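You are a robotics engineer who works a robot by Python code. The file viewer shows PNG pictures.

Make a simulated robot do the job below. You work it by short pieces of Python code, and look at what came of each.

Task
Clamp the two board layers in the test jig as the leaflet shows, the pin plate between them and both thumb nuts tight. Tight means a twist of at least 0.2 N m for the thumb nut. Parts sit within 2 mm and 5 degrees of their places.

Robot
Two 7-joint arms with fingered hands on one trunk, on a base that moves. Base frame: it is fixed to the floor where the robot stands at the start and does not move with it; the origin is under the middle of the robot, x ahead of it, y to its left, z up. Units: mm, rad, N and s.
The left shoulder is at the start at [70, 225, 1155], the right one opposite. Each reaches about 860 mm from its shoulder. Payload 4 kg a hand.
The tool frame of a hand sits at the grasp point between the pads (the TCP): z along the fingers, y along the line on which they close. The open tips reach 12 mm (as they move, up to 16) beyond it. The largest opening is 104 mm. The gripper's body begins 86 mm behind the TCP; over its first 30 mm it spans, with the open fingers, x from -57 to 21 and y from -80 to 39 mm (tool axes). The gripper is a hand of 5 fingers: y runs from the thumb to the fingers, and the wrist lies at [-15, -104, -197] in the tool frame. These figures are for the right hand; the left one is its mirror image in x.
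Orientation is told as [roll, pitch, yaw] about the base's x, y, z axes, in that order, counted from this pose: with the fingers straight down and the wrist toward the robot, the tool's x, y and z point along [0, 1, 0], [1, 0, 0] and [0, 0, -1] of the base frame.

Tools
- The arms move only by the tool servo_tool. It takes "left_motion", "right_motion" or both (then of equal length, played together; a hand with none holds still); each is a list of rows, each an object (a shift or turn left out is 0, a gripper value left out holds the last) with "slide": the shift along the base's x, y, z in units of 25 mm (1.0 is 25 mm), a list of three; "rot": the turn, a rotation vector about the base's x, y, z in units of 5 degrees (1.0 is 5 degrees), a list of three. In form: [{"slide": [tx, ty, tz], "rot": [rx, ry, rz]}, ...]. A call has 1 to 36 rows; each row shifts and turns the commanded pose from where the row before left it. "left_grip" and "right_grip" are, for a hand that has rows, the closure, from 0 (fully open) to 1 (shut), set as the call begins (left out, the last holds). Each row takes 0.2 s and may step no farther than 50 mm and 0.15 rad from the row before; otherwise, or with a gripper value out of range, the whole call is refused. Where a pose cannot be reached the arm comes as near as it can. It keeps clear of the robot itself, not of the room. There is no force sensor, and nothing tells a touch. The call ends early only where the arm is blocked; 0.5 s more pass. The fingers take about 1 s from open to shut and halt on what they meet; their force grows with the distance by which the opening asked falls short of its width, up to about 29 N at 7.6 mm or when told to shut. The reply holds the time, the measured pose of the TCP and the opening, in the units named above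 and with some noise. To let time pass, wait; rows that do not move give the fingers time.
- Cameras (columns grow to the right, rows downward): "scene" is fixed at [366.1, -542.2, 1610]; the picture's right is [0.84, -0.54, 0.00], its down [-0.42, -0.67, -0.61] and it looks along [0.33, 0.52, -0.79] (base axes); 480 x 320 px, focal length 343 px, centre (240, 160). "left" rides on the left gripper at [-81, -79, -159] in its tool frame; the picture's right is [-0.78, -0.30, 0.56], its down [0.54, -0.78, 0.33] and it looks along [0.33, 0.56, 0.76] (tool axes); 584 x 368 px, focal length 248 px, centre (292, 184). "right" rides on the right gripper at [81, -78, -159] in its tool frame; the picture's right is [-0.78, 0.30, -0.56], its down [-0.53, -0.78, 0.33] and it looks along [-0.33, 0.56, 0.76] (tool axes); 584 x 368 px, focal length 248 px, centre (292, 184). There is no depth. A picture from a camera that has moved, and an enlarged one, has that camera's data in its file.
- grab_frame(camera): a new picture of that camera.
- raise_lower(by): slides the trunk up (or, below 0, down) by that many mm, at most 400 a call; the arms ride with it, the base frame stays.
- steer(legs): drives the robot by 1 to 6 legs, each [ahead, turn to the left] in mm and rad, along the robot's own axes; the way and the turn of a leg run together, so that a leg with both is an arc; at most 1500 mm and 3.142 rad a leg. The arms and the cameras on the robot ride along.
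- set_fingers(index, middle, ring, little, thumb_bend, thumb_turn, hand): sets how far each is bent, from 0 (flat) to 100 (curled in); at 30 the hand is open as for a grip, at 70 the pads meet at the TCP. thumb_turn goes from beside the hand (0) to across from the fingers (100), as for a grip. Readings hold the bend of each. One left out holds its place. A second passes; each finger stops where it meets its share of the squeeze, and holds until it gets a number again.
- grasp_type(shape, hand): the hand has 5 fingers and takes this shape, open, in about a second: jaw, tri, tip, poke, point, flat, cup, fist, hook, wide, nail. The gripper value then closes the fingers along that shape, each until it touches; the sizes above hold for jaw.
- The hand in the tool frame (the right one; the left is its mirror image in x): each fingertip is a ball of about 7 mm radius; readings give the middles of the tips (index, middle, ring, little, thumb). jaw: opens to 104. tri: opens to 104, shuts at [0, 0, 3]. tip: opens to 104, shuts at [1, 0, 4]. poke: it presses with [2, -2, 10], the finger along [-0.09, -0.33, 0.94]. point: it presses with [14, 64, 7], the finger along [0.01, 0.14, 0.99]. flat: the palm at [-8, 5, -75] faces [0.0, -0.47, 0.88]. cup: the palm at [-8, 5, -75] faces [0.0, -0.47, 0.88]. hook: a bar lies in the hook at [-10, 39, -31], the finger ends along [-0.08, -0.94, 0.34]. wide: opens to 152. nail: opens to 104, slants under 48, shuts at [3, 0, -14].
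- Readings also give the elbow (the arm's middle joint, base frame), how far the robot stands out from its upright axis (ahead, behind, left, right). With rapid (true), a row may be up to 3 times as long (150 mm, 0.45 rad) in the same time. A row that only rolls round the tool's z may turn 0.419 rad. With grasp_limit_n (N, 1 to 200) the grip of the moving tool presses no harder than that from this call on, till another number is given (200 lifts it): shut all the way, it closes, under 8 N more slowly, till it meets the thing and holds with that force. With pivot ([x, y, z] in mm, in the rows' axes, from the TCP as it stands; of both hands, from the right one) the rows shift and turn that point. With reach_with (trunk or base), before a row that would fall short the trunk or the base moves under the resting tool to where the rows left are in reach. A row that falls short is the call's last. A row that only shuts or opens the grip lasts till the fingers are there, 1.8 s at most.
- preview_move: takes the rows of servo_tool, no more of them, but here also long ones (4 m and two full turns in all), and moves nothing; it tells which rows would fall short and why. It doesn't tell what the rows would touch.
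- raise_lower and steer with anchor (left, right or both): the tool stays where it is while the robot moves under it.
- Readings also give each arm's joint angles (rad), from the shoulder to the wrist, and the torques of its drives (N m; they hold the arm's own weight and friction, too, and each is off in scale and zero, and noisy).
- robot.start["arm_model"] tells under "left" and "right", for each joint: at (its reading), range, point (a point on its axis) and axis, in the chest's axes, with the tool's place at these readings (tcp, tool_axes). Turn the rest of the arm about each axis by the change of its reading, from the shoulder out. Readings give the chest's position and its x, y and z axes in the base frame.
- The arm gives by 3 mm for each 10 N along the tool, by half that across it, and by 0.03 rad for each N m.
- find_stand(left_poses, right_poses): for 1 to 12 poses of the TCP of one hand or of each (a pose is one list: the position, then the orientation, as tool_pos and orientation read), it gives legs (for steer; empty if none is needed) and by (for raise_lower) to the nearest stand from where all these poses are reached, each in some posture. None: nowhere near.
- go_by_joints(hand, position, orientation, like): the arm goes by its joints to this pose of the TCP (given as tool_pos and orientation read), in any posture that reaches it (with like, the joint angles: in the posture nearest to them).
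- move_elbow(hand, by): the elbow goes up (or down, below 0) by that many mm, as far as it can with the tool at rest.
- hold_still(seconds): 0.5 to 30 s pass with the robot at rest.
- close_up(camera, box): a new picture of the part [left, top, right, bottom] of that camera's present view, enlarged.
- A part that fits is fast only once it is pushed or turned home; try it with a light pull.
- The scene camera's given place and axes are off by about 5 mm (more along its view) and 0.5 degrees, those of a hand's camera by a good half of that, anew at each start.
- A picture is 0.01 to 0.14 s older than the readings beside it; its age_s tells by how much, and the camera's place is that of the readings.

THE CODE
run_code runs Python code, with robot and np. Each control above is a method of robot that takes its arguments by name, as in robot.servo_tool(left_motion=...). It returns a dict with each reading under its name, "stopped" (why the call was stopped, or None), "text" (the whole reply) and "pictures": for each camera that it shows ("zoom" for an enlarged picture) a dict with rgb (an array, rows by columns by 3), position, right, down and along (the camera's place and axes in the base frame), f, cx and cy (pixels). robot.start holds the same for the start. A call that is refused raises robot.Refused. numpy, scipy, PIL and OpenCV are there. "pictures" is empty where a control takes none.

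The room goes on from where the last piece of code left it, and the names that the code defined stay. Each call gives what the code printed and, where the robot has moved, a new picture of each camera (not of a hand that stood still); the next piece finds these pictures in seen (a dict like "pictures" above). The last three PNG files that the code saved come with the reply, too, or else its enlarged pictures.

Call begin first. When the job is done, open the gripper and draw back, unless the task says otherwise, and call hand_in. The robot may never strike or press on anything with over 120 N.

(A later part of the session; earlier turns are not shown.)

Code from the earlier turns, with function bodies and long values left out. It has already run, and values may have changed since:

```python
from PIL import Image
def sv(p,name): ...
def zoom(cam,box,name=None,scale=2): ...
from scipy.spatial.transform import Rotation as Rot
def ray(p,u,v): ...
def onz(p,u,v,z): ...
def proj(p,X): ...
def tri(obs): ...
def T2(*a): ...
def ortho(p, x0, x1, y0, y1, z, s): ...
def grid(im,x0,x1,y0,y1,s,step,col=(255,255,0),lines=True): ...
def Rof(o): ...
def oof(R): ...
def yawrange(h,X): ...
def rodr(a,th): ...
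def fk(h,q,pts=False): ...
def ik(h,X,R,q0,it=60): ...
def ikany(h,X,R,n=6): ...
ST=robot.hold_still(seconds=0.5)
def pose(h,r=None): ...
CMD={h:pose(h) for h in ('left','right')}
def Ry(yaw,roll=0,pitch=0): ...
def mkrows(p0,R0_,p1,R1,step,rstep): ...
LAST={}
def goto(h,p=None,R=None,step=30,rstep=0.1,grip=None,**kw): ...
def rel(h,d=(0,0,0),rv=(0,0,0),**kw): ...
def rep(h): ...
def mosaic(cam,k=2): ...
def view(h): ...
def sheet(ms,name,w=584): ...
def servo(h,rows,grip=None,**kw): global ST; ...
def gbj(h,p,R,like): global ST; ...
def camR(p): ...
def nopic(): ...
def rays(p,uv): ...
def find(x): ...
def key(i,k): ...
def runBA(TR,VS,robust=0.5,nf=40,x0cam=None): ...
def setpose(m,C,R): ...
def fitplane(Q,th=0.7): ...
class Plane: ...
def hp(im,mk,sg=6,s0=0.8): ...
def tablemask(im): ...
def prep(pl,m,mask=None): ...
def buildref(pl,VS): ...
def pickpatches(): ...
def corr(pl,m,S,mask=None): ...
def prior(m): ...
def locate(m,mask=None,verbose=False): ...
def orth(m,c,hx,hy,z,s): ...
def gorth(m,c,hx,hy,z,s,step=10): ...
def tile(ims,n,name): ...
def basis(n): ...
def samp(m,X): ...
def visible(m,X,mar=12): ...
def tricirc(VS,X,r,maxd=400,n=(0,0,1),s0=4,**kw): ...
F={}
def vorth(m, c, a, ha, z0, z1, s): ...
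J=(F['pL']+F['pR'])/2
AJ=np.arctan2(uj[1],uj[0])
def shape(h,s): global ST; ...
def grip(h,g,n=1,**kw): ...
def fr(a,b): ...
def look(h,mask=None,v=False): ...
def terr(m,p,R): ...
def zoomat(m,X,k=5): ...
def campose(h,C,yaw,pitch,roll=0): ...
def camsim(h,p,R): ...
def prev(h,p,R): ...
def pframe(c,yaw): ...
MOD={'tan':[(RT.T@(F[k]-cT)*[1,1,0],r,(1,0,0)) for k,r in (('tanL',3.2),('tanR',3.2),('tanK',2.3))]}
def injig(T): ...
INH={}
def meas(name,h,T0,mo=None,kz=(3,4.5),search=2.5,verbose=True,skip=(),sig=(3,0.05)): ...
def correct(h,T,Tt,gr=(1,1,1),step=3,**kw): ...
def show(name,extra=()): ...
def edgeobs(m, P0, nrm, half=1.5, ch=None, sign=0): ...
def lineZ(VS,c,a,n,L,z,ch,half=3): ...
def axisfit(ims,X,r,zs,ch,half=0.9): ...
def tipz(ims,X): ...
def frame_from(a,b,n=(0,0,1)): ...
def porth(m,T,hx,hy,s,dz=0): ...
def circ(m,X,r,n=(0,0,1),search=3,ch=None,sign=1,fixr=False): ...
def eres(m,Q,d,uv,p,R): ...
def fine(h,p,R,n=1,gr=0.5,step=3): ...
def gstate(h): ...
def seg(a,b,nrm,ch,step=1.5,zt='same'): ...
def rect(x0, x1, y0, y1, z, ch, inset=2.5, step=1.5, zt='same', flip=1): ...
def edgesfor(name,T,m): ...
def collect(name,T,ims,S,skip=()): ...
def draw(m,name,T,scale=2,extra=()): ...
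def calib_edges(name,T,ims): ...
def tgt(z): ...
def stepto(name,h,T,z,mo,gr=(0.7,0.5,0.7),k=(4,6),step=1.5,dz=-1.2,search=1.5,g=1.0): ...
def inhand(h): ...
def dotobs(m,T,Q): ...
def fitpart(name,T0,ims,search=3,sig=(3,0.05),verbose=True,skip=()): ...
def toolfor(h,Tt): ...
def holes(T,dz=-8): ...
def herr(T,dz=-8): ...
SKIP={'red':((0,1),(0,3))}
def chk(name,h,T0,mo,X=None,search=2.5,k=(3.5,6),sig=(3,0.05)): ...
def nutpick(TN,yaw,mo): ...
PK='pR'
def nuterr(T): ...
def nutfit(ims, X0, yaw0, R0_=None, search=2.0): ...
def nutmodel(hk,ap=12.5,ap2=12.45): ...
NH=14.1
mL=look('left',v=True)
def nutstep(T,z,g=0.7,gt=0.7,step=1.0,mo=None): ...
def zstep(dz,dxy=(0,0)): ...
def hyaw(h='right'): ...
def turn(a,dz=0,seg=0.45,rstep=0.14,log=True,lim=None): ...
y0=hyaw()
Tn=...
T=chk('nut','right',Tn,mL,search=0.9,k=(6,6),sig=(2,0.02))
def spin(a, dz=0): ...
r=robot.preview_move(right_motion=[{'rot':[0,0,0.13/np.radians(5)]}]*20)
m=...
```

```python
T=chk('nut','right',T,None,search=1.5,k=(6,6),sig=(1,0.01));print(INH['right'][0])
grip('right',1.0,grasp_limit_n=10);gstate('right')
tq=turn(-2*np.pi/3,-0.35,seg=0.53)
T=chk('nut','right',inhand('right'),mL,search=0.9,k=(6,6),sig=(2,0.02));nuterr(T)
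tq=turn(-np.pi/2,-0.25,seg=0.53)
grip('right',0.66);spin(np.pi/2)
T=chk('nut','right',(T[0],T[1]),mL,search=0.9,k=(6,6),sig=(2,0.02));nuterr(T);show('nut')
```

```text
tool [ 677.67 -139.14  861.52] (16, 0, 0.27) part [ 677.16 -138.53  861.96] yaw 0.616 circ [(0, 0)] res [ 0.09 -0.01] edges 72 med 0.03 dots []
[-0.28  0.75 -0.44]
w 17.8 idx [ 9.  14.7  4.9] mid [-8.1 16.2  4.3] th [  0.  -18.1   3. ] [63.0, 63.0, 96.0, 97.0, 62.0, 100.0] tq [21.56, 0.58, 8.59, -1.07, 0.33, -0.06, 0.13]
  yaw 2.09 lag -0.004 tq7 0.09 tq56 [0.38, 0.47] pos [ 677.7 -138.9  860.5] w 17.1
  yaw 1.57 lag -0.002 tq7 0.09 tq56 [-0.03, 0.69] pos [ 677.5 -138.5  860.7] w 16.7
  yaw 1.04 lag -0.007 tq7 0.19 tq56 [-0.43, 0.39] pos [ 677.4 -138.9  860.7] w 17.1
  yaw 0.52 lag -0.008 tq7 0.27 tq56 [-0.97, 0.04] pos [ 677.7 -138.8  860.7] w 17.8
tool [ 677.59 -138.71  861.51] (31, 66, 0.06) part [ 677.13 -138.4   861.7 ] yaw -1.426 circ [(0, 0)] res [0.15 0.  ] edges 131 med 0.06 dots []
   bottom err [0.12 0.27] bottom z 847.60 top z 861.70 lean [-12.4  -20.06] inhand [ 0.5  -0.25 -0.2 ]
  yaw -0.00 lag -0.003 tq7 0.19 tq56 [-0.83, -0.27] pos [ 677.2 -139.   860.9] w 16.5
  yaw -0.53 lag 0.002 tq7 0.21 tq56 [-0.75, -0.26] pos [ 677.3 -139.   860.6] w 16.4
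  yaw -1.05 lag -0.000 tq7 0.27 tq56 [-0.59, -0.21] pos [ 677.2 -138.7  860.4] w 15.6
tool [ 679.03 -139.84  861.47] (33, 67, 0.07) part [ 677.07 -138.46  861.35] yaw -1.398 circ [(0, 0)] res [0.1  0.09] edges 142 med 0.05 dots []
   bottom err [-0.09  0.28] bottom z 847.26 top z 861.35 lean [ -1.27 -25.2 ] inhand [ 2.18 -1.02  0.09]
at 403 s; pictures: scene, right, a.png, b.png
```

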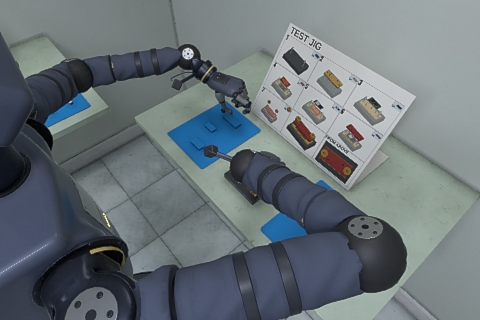

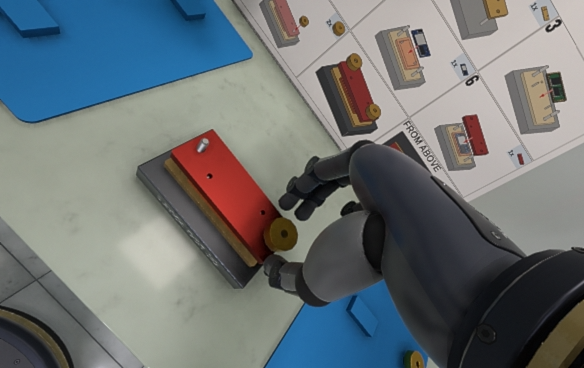

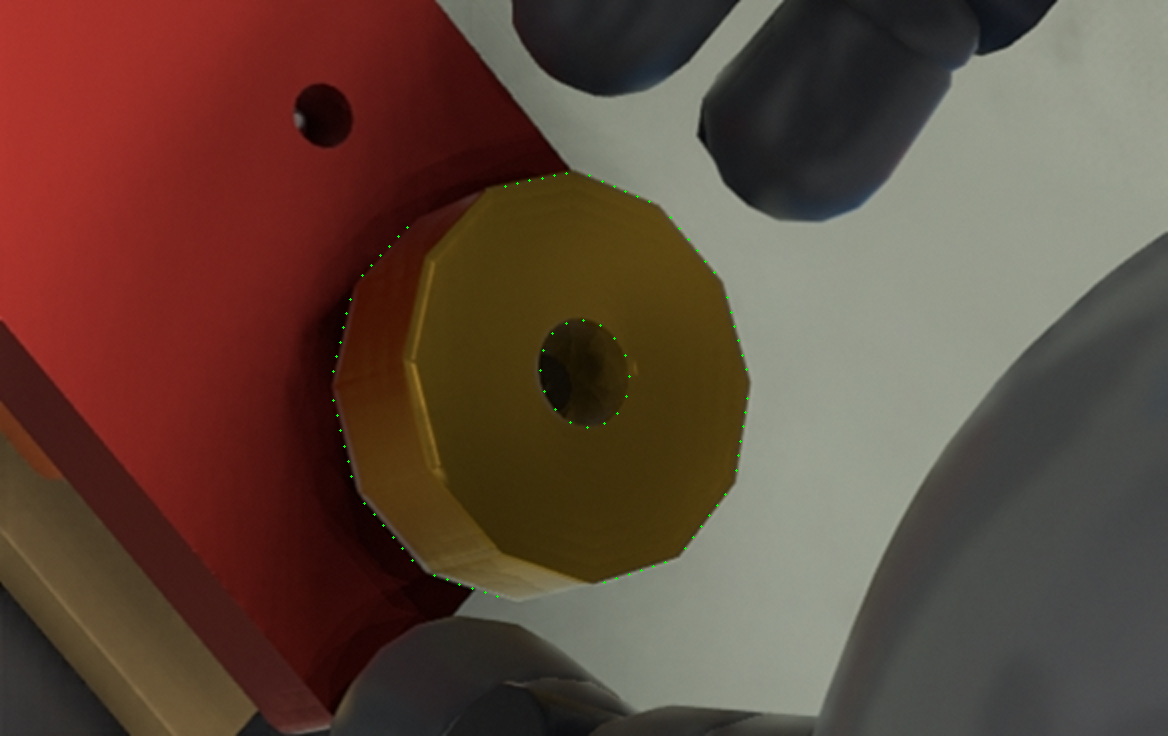

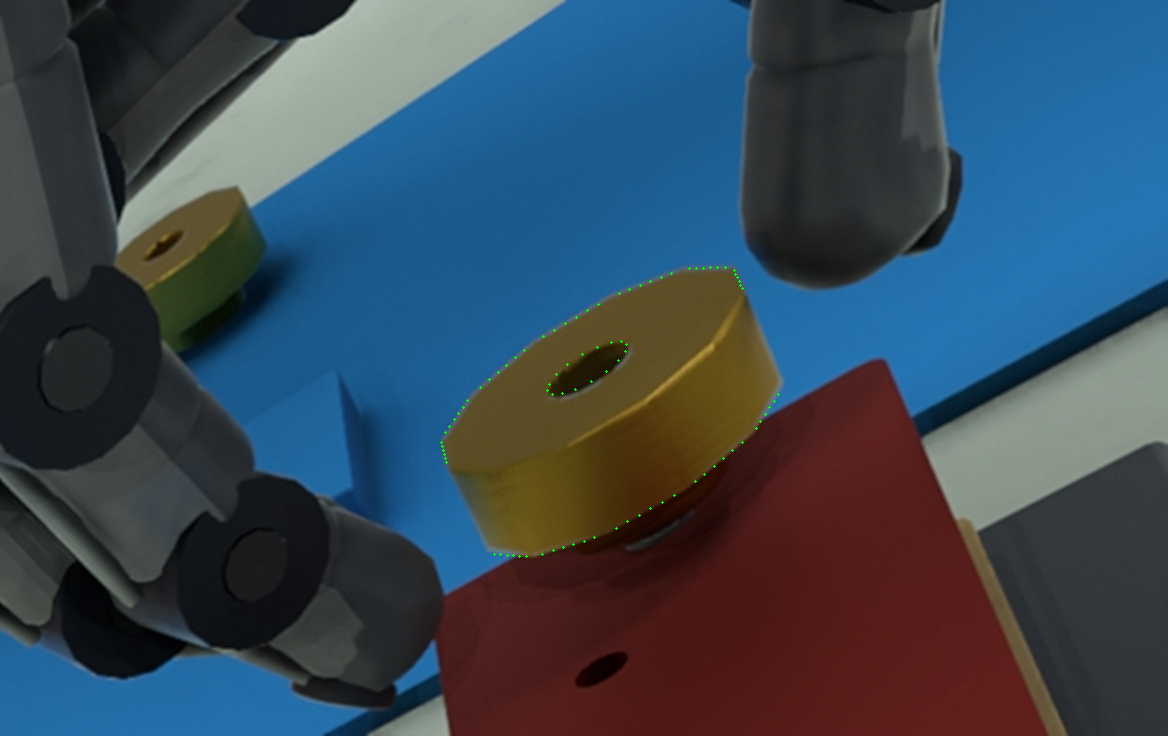

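```python
AX={'pR':np.array([677.15,-138.5])}
def centre(ztop,both=True,g=0.8):
    m=look('right');tp=m['T'][0];e=np.r_[AX[PK],ztop-0.3]-tp
    rel('right',e*g,step=2);print('   centre yaw %.2f err'%hyaw(),e,m['loc']);return e
def nutlook(T0):
    ims=None
    m=look('right');X=np.r_[AX[PK],T0[0][2]]
    ims=[zoomat(m,X,6),zoomat(mL,X,6)]
    best=None
    for dy in np.arange(-0.26,0.26,0.087):
        Tn=(X,Rot.from_euler('z',hyaw()+dy).as_matrix())
        Tn=fitpart('nut',Tn,ims,search=1.0,sig=(2,0.02),verbose=False)
        co,eo=LAST['fit'];sc=sum((np.abs(eres(*e[:4],*Tn))<0.1).sum() for e in eo)+8*len(co)
        if best is None or sc>best[0]: best=(sc,Tn)
    Tn=fitpart('nut',best[1],ims,search=0.6,sig=(2,0.02),verbose=False);LAST['ims']=ims;LAST['T']=Tn
    ya=Rot.from_matrix(Tn[1]).as_euler('xyz')[2]
    print('NUT',Tn[0],'gap %.2f'%(Tn[0][2]-NH-844.44),'yaw-hand %.3f'%((ya-hyaw()+np.pi/12)%(np.pi/6)-np.pi/12),'lean',Tn[1][:2,2]*1000,'tool',m['T'][0],LAST['q'])
    return Tn
def stroke(T,up=4,down=3,lim=10,pitch=0.9):
    z=T[0][2]
    centre(z)
    spin(up*np.pi/6);centre(z,g=0.6)
    grip('right',1.0,grasp_limit_n=lim)
    a=(up+down)*np.pi/6
    tq=turn(-a,-pitch*a/2/np.pi,seg=0.53,log=False);print('   tq7',tq,'w',ST['right_width'])
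    grip('right',0.66);spin(down*np.pi/6)
    return nutlook((T[0]-[0,0,pitch*a/2/np.pi],T[1]))
T=stroke(T)
T=stroke(T)
show('nut')
```

```text
centre yaw 0.52 err [-1.88  1.34 -0.42] (36, 67, 0.07)
   centre yaw 2.62 err [ 0.23 -1.16  0.48] (16, 0, 0.21)
   tq7 [0.22, 0.19, 0.24, 0.22, 0.32, 0.19, 0.22] w 17.3
NUT [ 677.29 -138.52  860.52] gap 1.98 yaw-hand 0.261 lean [  7.27 -23.94] tool [ 676.98 -137.84  862.1 ] circ [(0, 0), (1, 0)] res [ 0.13  0.05 -0.2  -0.19] edges 141 med 0.06 dots []
   centre yaw 0.52 err [ 0.17 -0.67 -1.89] (32, 69, 0.07)
   centre yaw 2.62 err [0.26 1.26 0.9 ] (15, 0, 0.16)
   tq7 [0.15, 0.21, 0.24, 0.29, 0.27, 0.27, 0.21] w 16.5
NUT [ 676.99 -138.46  860.36] gap 1.82 yaw-hand -0.199 lean [  6.71 -27.83] tool [ 676.75 -137.67  859.71] circ [(0, 0), (1, 0)] res [ 0.15  0.11 -0.26 -0.17] edges 138 med 0.06 dots []
at 437 s; pictures: scene, a.png, b.png
```

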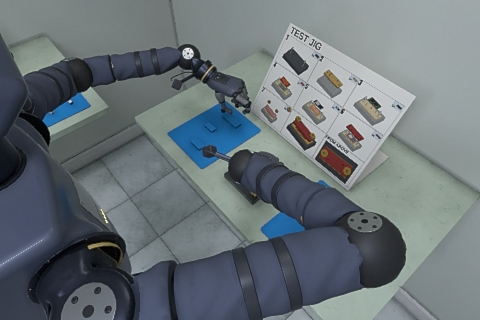

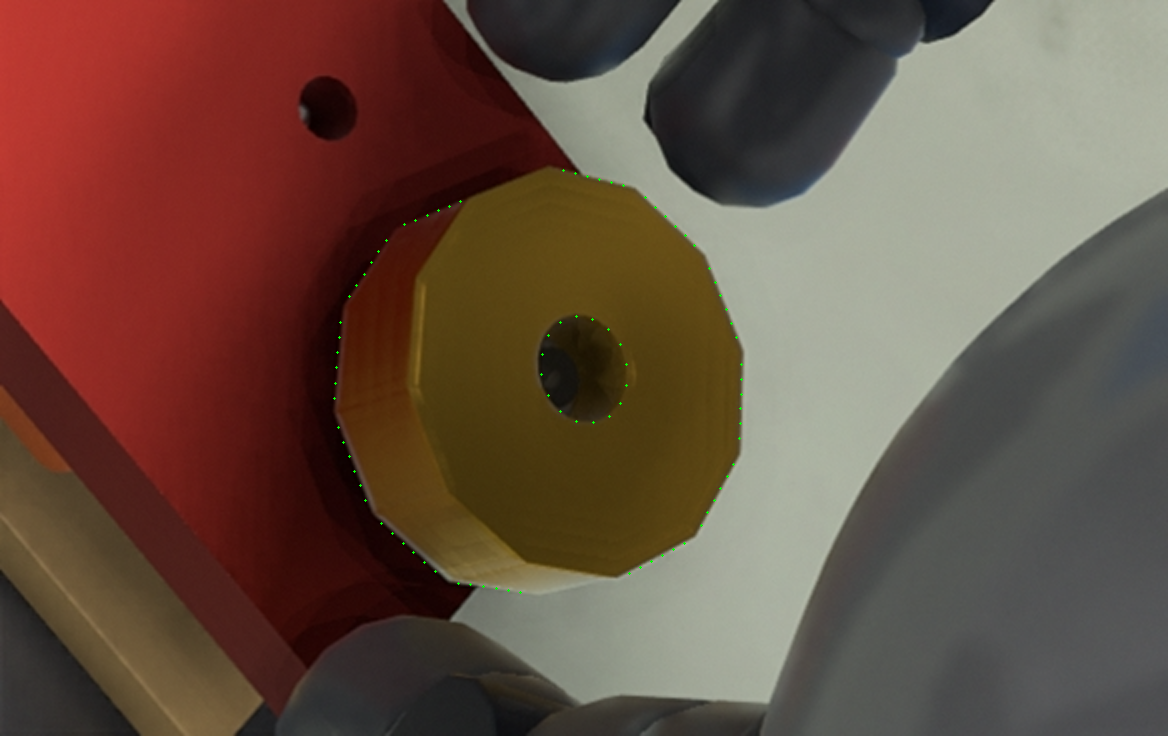

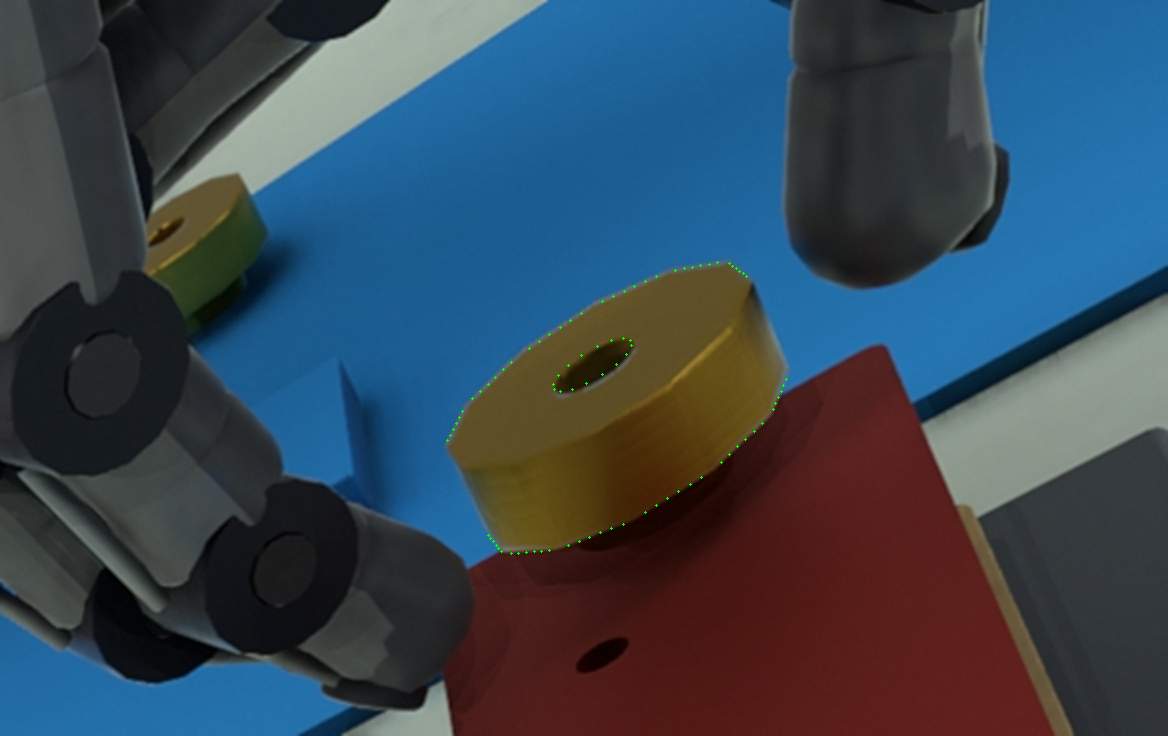

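```python
T=stroke(T,pitch=1.0)
T=stroke(T,pitch=1.0)
show('nut');T1=T
```

```text
centre yaw 0.52 err [ 0.4  -0.83  0.35] (33, 70, 0.07)
   centre yaw 2.62 err [-0.25 -0.51 -0.36] (15, 0, 0.23)
   tq7 [0.1, 0.04, 0.09, 0.09, 0.13, 0.11, 0.01] w 18.8
NUT [ 677.12 -138.47  859.69] gap 1.15 yaw-hand -0.098 lean [  7.83 -26.08] tool [ 676.97 -139.19  859.7 ] circ [(0, 0), (1, 0)] res [ 0.17  0.07 -0.26 -0.13] edges 144 med 0.05 dots []
   centre yaw 0.52 err [ 0.17  0.7  -0.27] (33, 66, 0.07)
   centre yaw 2.62 err [-0.98 -0.16 -0.45] (15, 0, 0.16)
   tq7 [0.18, 0.31, 0.27, 0.29, 0.16, 0.14, 0.09] w 18.5
NUT [ 676.88 -138.62  858.94] gap 0.40 yaw-hand -0.076 lean [  6.11 -27.95] tool [ 676.24 -138.41  859.32] circ [(0, 0), (1, 0)] res [ 0.17  0.06 -0.22 -0.17] edges 143 med 0.05 dots []
at 472 s; pictures: scene, a.png, b.png
```

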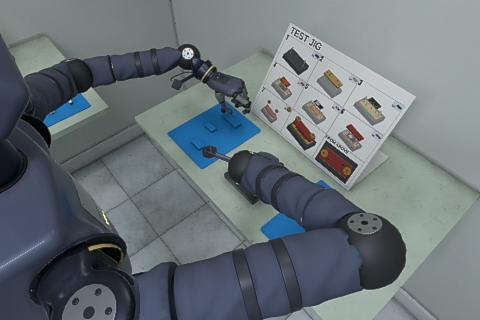

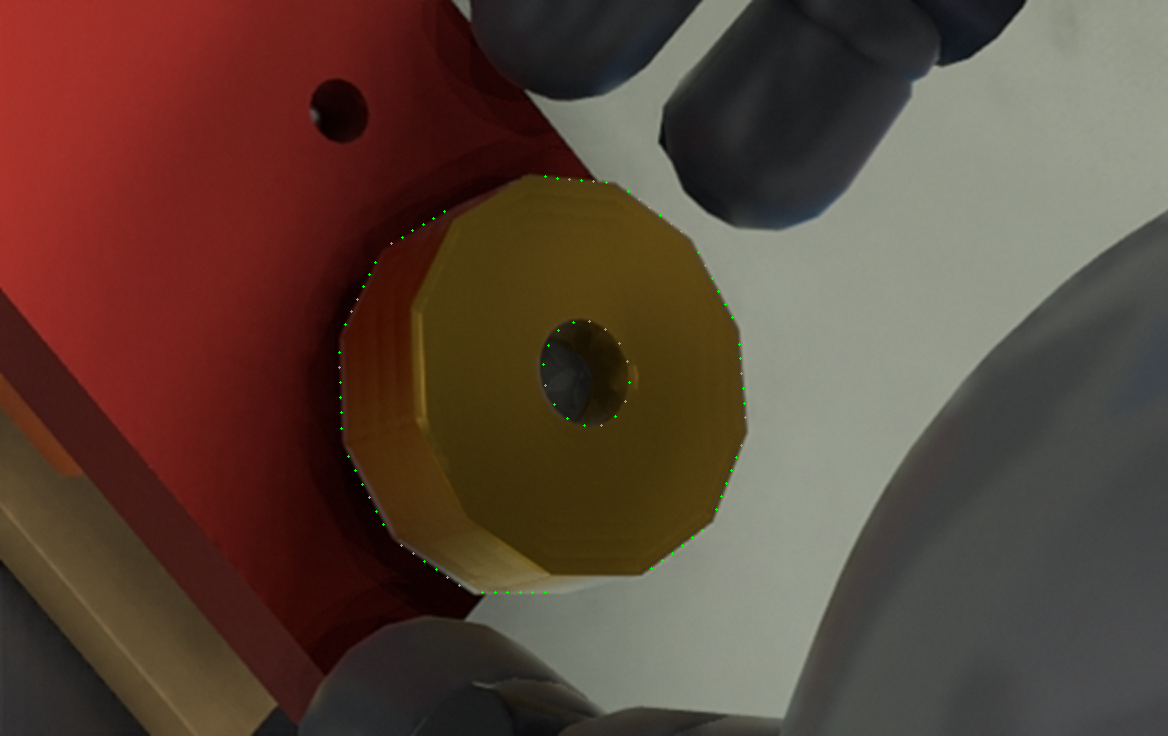

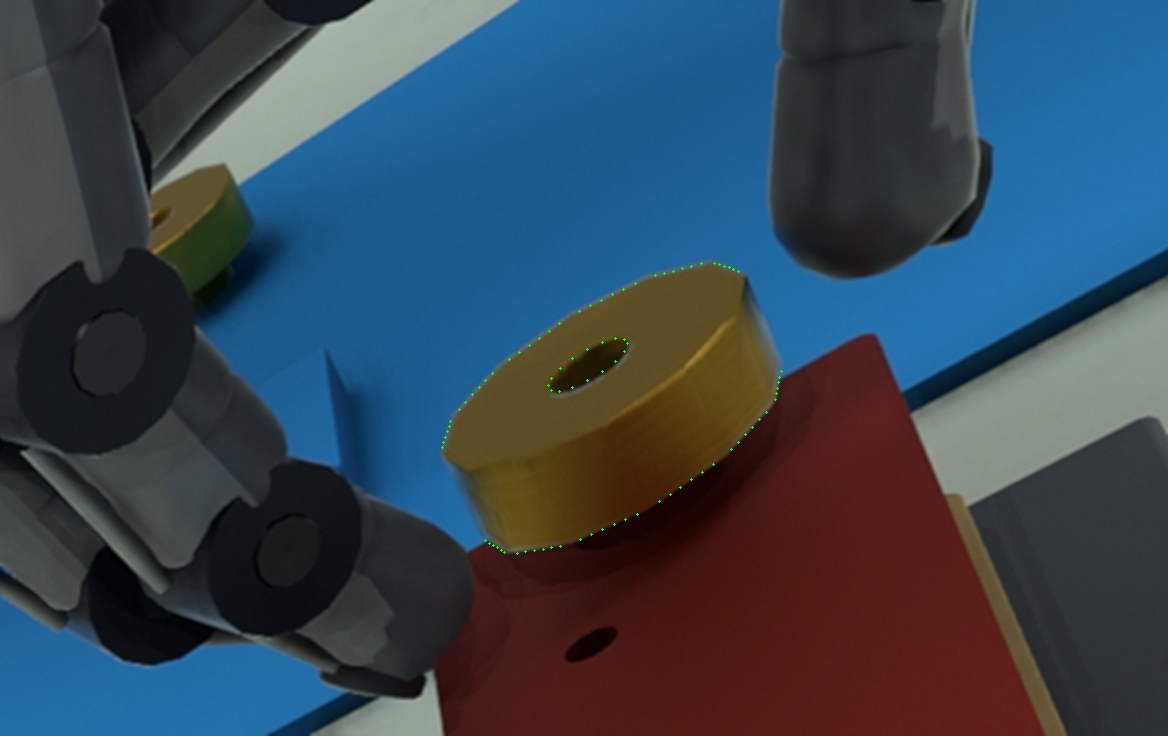

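```python
rel('right',[0,0,45],step=10)
grip('right',0.58)
goto('right',[767.5,-361.8,905],Ry(0.3),step=25)
goto('right',[767.5,-361.8,865],Ry(0.3),step=15)
m=look('right');print(m['T'][0],m['loc'],F['nut2'])
X=np.array([767.5,-361.8,817.7])
ims=[zoomat(m,X,6),zoomat(mL,X,6)]
TN2=nutfit(ims,X,0.3);print(TN2[0],Rot.from_matrix(TN2[1]).as_euler('xyz'))
LAST['ims']=ims;LAST['T']=TN2;show('nut')
```

```text
[ 770.58 -360.    868.38] (20, 11, 0.15) [ 767.49 -361.78  817.45]
nut circ [(0, 0)] res [0.21 0.01] edges 144 med 0.06 dots []
[ 767.52 -361.88  818.01] [ 0.03 -0.    0.3 ]
at 478 s; pictures: scene, right, a.png, b.png
```

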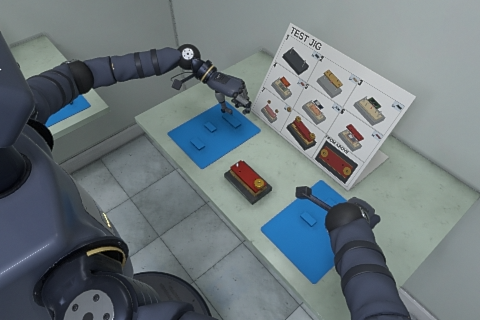

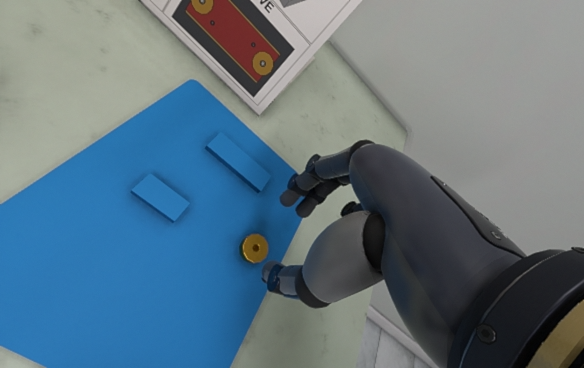

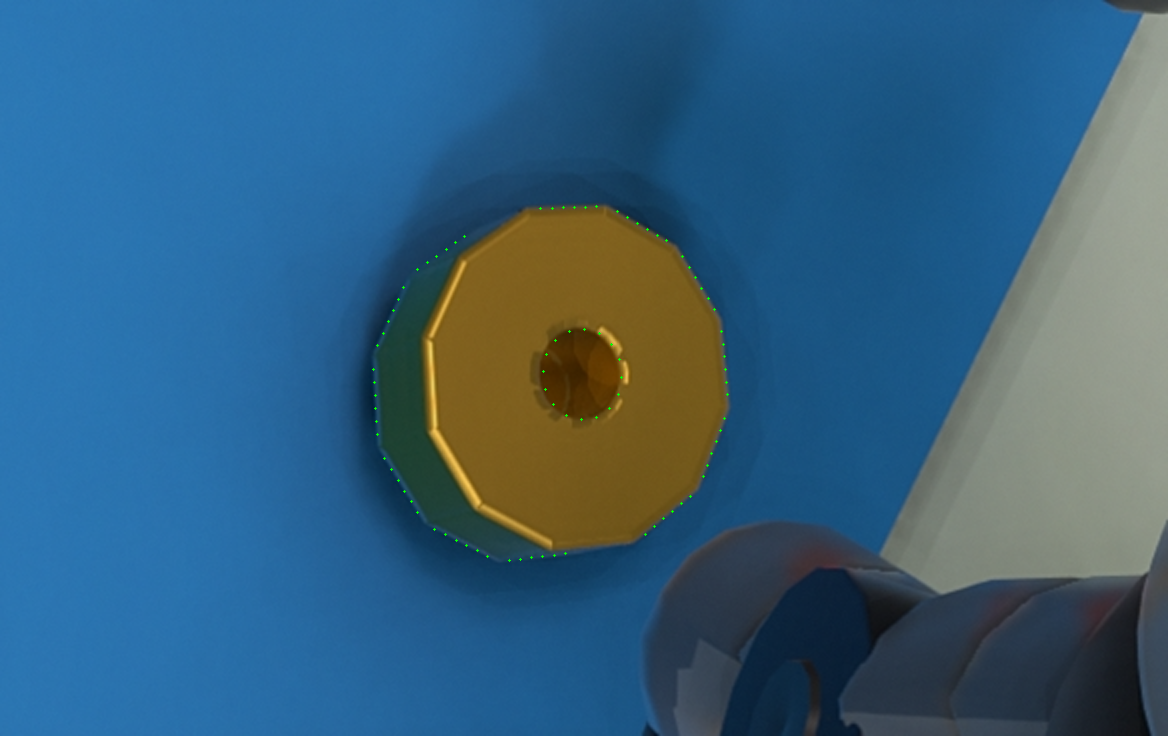

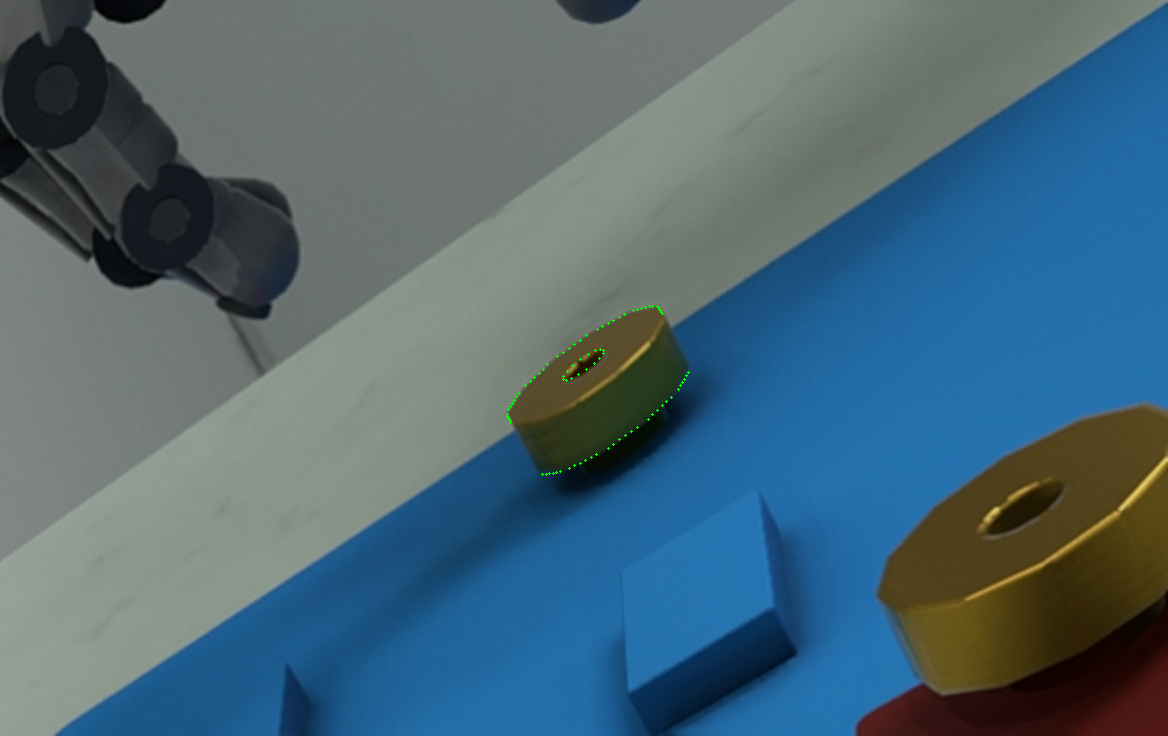

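```python
TN=pframe([767.52,-361.88,817.7],0.30)
T=nutpick(TN,0.30,mL)
```

```text
fine (14, 6, 0.17) remaining [0.38 0.53 0.06] [-0.13 -2.62  4.6 ]
tool [ 767.06 -362.39  833.14] (13, 6, 0.15) part [ 767.51 -361.81  817.8 ] yaw 0.296 circ [(0, 0)] res [0.18 0.05] edges 144 med 0.04 dots []
fine (17, 3, 0.23) remaining [-0.4   0.16 -0.24] [ 0.73 -2.59  4.41]
fine (16, 3, 0.21) remaining [0.82 0.03 0.23] [ 0.57 -1.78 -4.84]
tool [ 766.77 -361.96  816.93] (17, 3, 0.26) part [ 767.46 -361.82  817.92] yaw 0.296 circ [(0, 0)] res [0.13 0.1 ] edges 144 med 0.06 dots []
w 16.0 idx [ 9.  15.7  4.8] mid [-8.5 13.2  3.8] th [ -0.4 -17.8   2.4] [63.0, 65.0, 100.0, 100.0, 63.0, 100.0] tq [15.77, -2.0, 8.75, -0.72, -0.36, 0.22, 0.19]
tool [ 766.85 -361.64  816.91] (17, 3, 0.23) part [ 767.32 -361.25  818.15] yaw 0.285 circ [(0, 0), (1, 0)] res [ 0.14  0.01 -0.4   0.  ] edges 138 med 0.06 dots []
w 16.0 idx [ 9.  15.7  4.8] mid [-8.5 13.2  3.8] th [  1.  -16.7   3.6] [63.0, 65.0, 100.0, 100.0, 63.0, 100.0] tq [15.87, -2.06, 8.97, -1.03, -0.3, 0.2, 0.13]
tool [ 767.41 -361.78  832.05] (13, 6, 0.18) part [ 767.73 -361.1   833.59] yaw 0.267 circ [(0, 0)] res [ 0.23 -0.02] edges 131 med 0.07 dots []
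(array([ 0.54,  0.51, -1.54]), array([[-0.04,  1.  ,  0.01],
       [ 1.  ,  0.04, -0.  ],
       [-0.  ,  0.01, -1.  ]]))
at 486 s; pictures: scene, right, a.png, b.png
```

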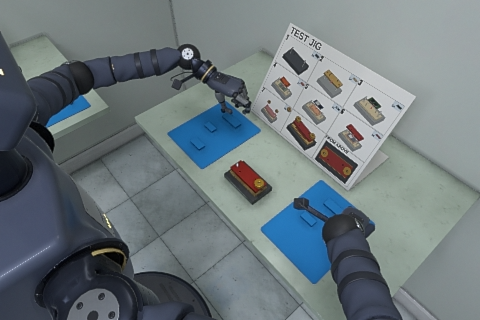

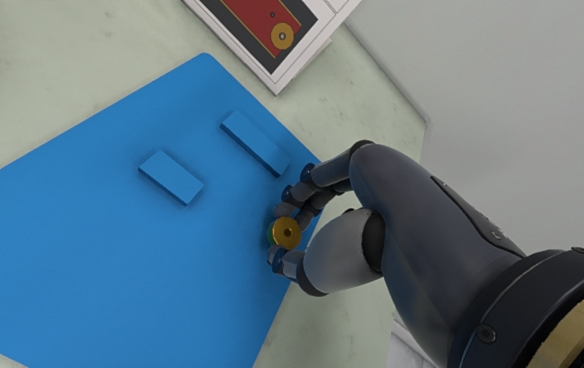

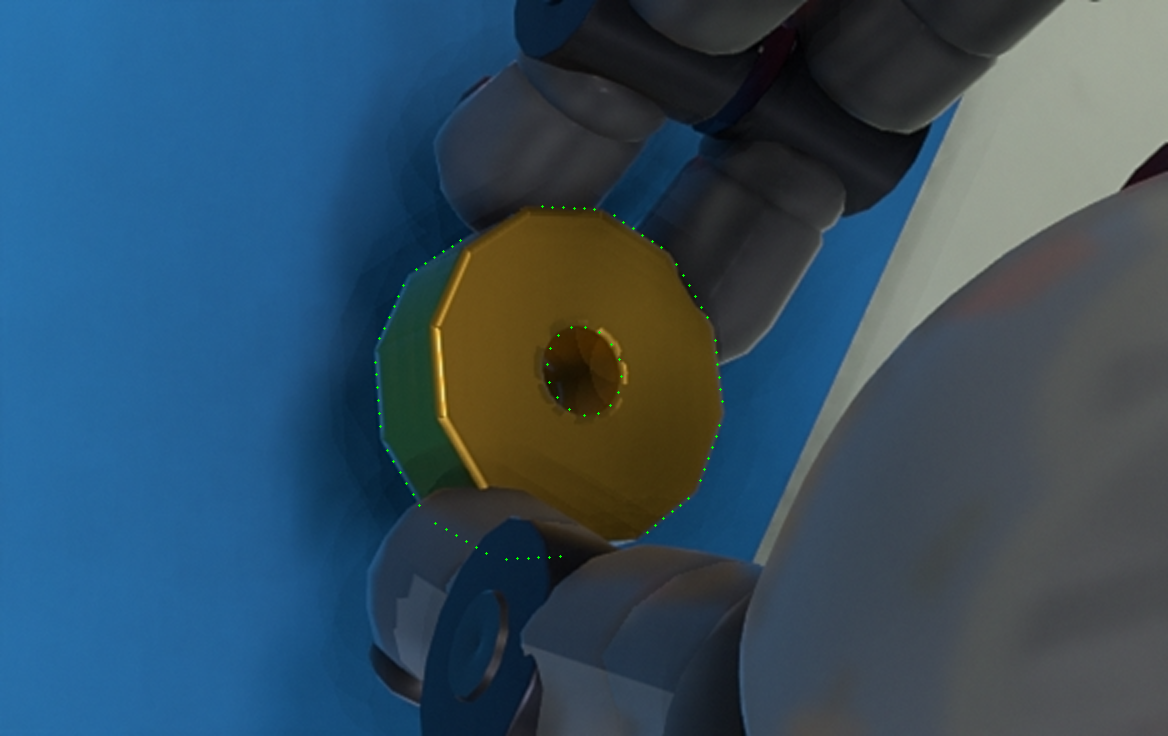

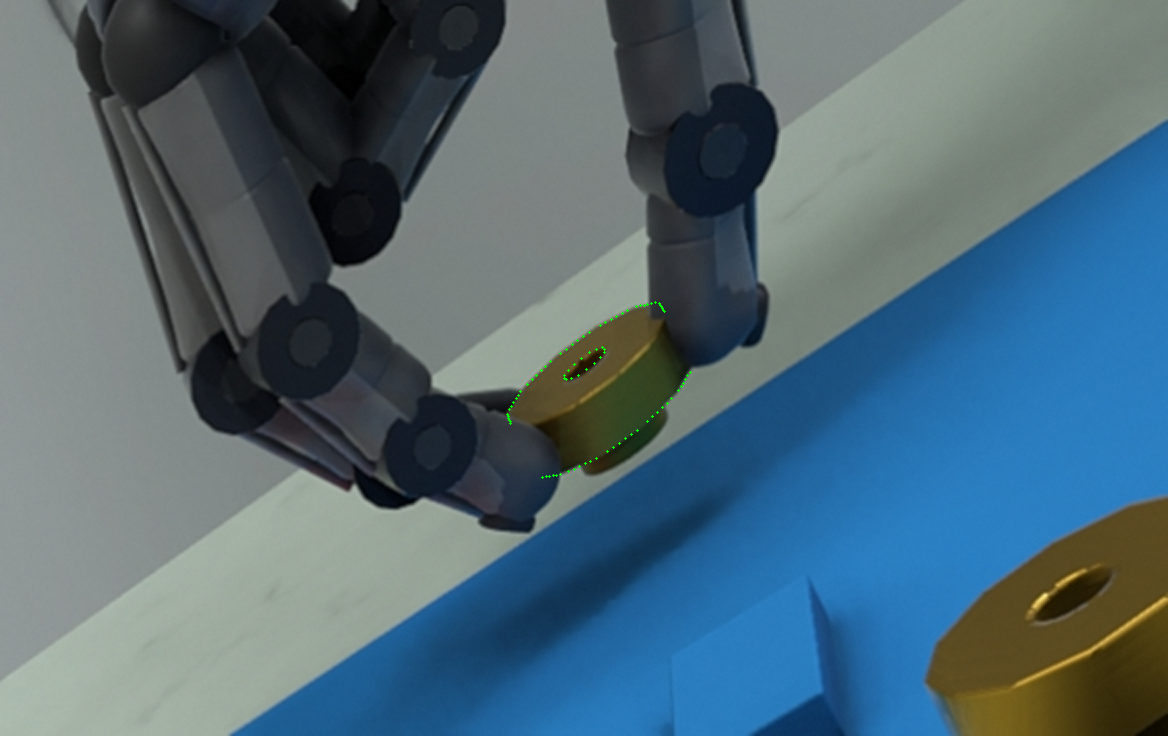

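```python
pl,Rl=pose('left')
for n,q in (('tcp',[0,0,0]),('palm',[8,5,-75]),('knuckle',[0,45,-90]),('wrist',[15,-104,-197]),('cam',[-81,-79,-159])):
    X=pl+Rl@np.array(q);print(n,X,np.linalg.norm(X[:2]-F['pL'][:2]))
rel('left',[0,45,5],step=15)
mL=look('left');print(mL['T'][0],mL['loc'],mL['position'])
PK='pL';AX['pL']=F['pL'][:2]+(AX['pR']-F['pR'][:2])
p=CMD['right'][0]
goto('right',[p[0],p[1],905],None,step=15)
off=CMD['right'][0]-pose('right')[0]
goto('right',np.r_[F['pL'][:2],905]+off,Ry(0.5),step=25)
goto('right',np.r_[F['pL'][:2],882]+off,Ry(0.5),step=10)
T=chk('nut','right',inhand('right'),mL,search=1.5,k=(6,6),sig=(2,0.02));nuterr(T);show('nut',extra=[F['pL']])
```

```text
tcp [755.1  87.3 878.4] 164.35287991471742
palm [749.18 113.6  949.02] 183.98210027296128
knuckle [757.17  83.08 978.91] 162.04490251280933
wrist [ 681.69  246.69 1016.44] 296.62073326602035
cam [617.04 166.16 991.56] 220.56747444276826
[753.56 132.68 882.77] (70, 92, 0.14) [613.79 208.61 994.38]
tool [664.79 -49.53 879.56] (17, 76, 0.05) part [664.78 -48.45 881.37] yaw 0.459 circ [(0, 0), (1, 0)] res [ 0.05  0.1  -0.6  -0.01] edges 129 med 0.13 dots []
   bottom err [0.77 0.59] bottom z 867.27 top z 881.37 lean [12.06 24.31] inhand [ 0.94  0.51 -1.81]
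at 493 s; pictures: scene, right, left, a.png, b.png
```

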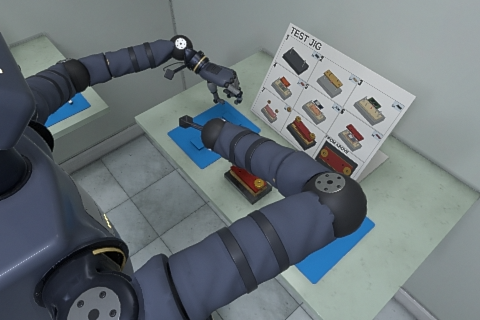

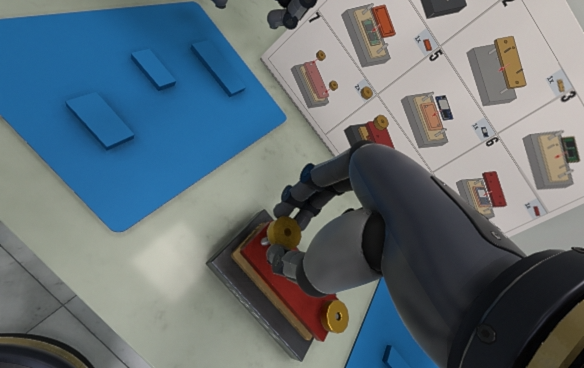

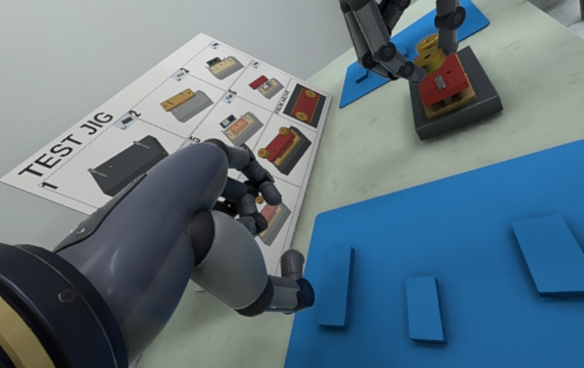

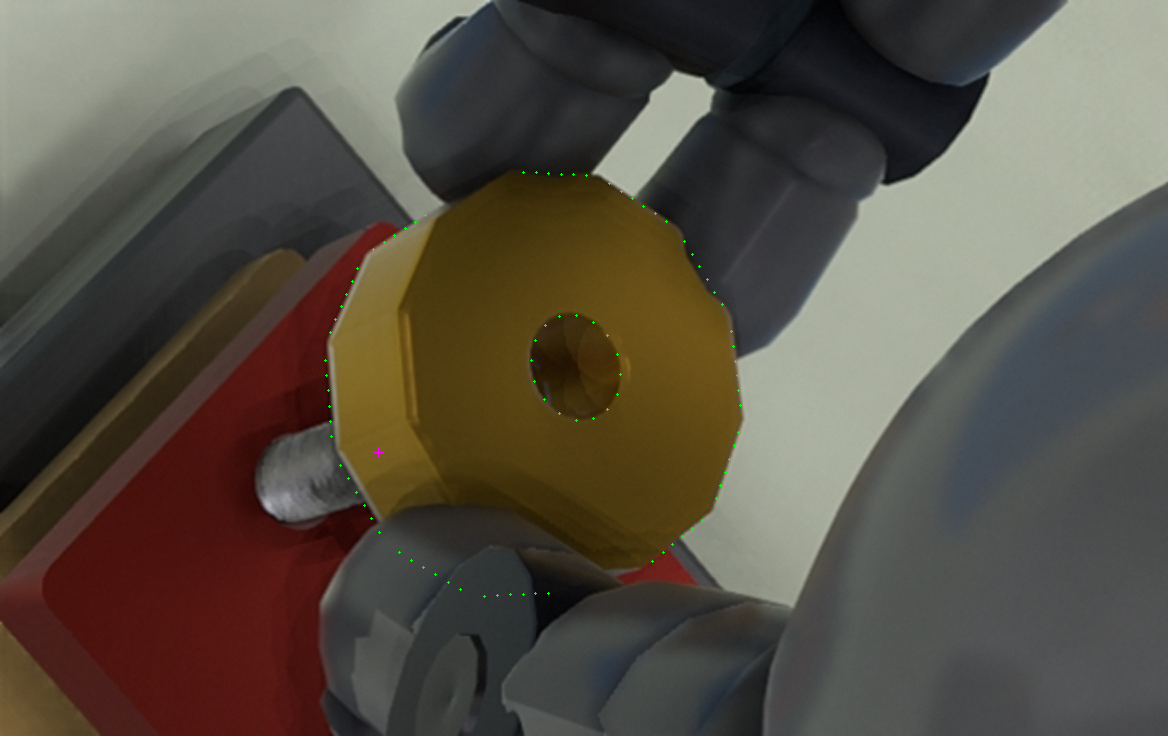

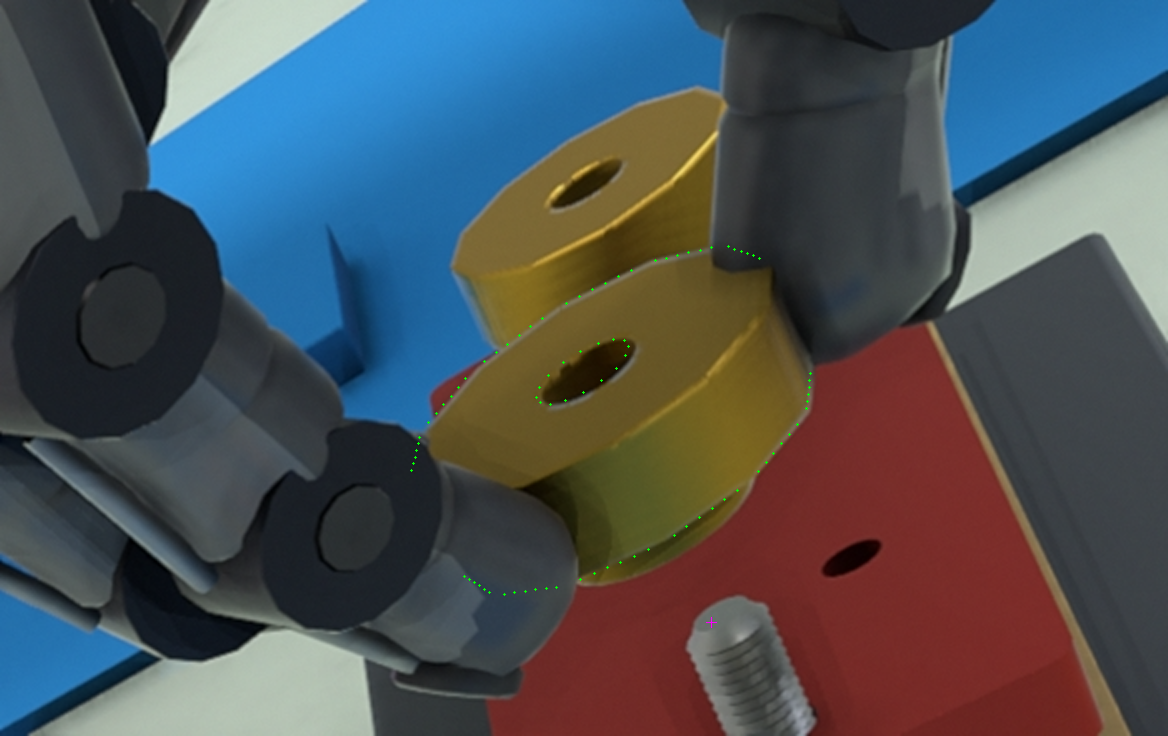

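```python
mL=look('left');print(mL['T'][0],mL['loc'],mL['position'])
m=LAST['right']
print([k for k in F.keys()])
print(MOD['red'],SKIP.get('red'))
TR=pframe([J[0],J[1],844.44],AJ)
X=np.r_[F['pL'][:2],848]
a=zoomat(m,X,4);b=zoomat(mL,X,5)
ex=[F['pL'],np.r_[F['pL'][:2],844.44],np.r_[AX['pR'],858.94]]
Image.fromarray(draw(a,None,None,extra=ex)).save('a.png');Image.fromarray(draw(b,None,None,extra=ex)).save('b.png')
```

```text
[754.2  132.97 882.6 ] (59, 93, 0.13) [614.4  208.78 994.25]
['tanL', 'tanR', 'tanK', 'redL', 'redR', 'redl', 'redr', 'orF', 'orN', 'nut1', 'nut2', 'blL', 'blR', 'grL', 'grR', 'pL', 'pR', 'dL', 'dR']
[(array([ 0., 45.,  0.]), 3.3, (1, 0, 0)), (array([  0., -45.,   0.]), 3.3, (1, 0, 0)), (array([-9., 24.,  0.]), 2.15, (1, 0, 0)), (array([  7., -24.,   0.]), 2.15, (1, 0, 0))] ((0, 0), (0, 1), (1, 0), (1, 1))
at 493 s; pictures: a.png, b.png
```

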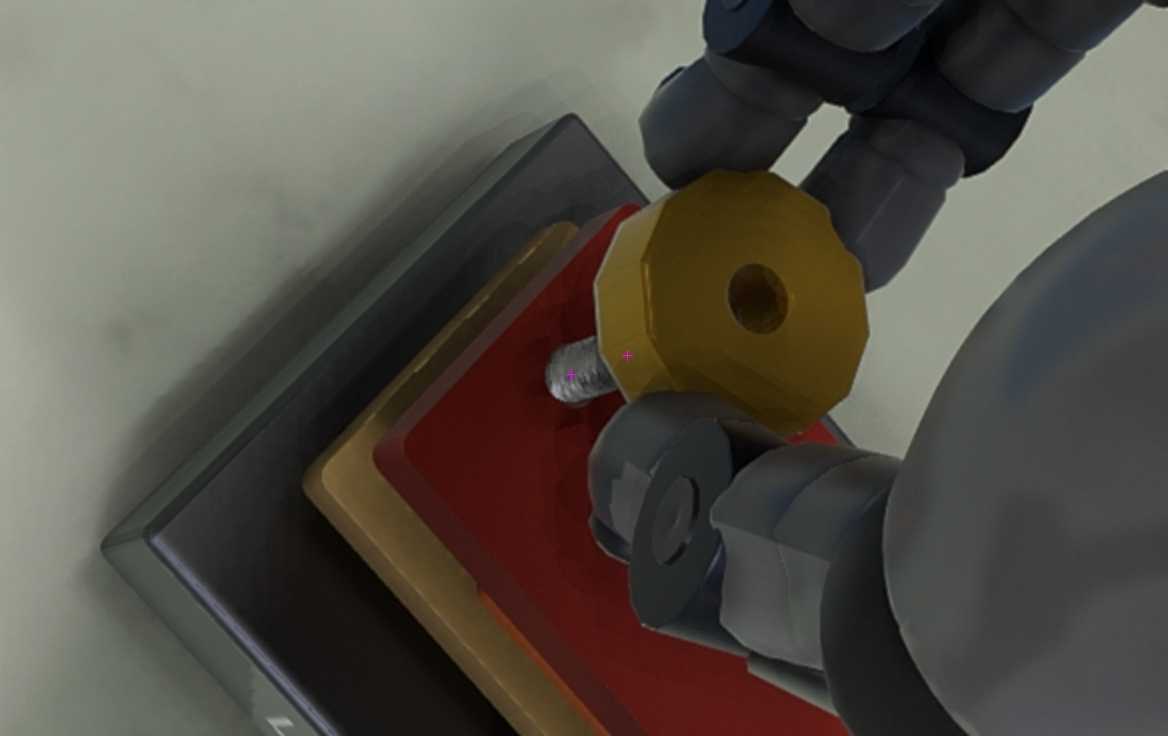

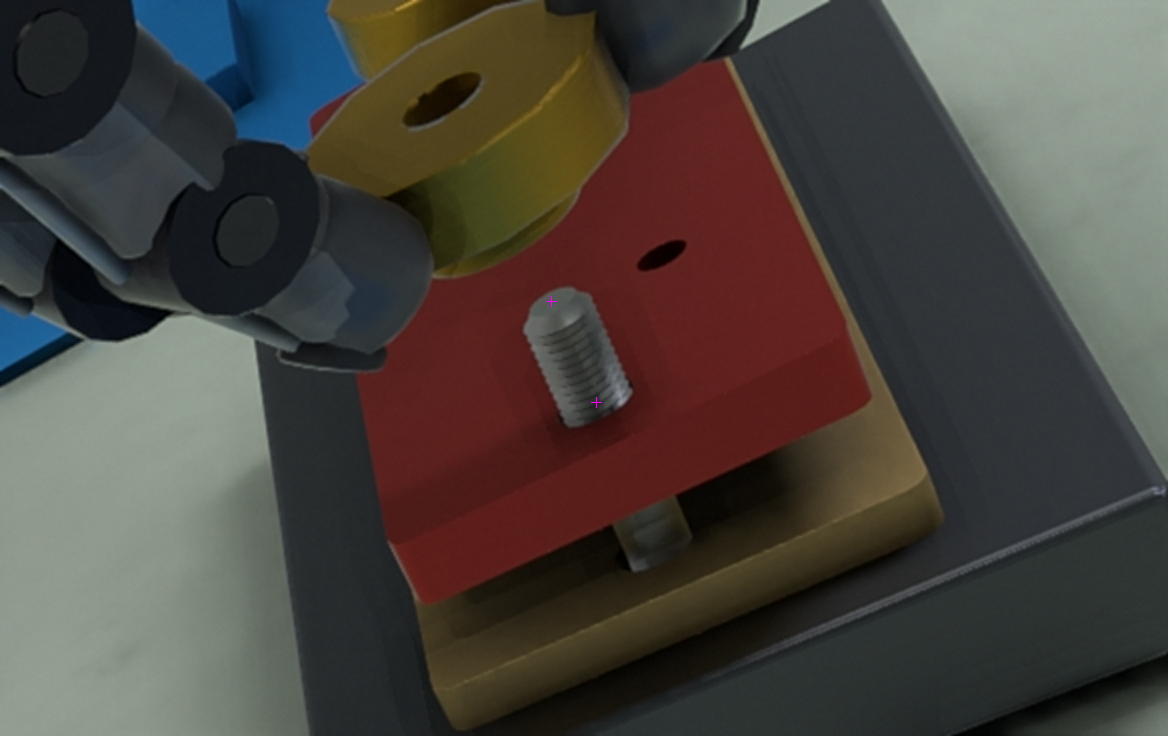

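```python
T=chk('nut','right',inhand('right'),mL,search=1.2,k=(6,6),sig=(2,0.02));nuterr(T)
T=nutstep(T,861.0,g=0.8,gt=0.0,step=2.0)
mL=look('left');print(mL['T'][0])
T=chk('nut','right',inhand('right'),mL,search=1.0,k=(6,6),sig=(2,0.04));nuterr(T)
T=nutstep(T,858.0,g=0.6,gt=0.0,step=1.5)
show('nut',extra=[F['pL']])
```

```text
tool [664.78 -49.55 879.53] (17, 76, 0.05) part [665.21 -48.57 880.94] yaw 0.462 circ [(0, 0), (1, 0)] res [ 0.16  0.01 -0.16 -0.3 ] edges 125 med 0.04 dots []
   bottom err [1.25 0.54] bottom z 866.84 top z 880.94 lean [ 9.03 19.33] inhand [ 0.65  0.85 -1.41]
tool [663.84 -49.94 873.84] (18, 78, 0.05) part [664.26 -48.95 875.32] yaw 0.462 circ [(0, 0), (1, 0)] res [ 0.19 -0.   -0.17 -0.24] edges 128 med 0.06 dots []
   bottom err [0.27 0.15] bottom z 861.22 top z 875.32 lean [11.02 20.84] inhand [ 0.66  0.85 -1.49]
[754.2  132.95 882.64]
tool [663.84 -49.94 873.81] (18, 78, 0.05) part [664.25 -48.93 875.37] yaw 0.467 circ [(0, 0), (1, 0)] res [ 0.21 -0.02 -0.12 -0.29] edges 131 med 0.06 dots []
   bottom err [0.23 0.17] bottom z 861.28 top z 875.37 lean [13.03 20.45] inhand [ 0.69  0.83 -1.56]
tool [664.34 -49.59 871.67] (17, 78, 0.06) part [664.77 -48.6  873.17] yaw 0.460 circ [(0, 0), (1, 0)] res [ 0.2  -0.03 -0.22 -0.21] edges 129 med 0.05 dots []
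   bottom err [0.74 0.48] bottom z 859.08 top z 873.17 lean [13.92 21.66] inhand [ 0.66  0.86 -1.51]
at 495 s; pictures: scene, right, a.png, b.png
```

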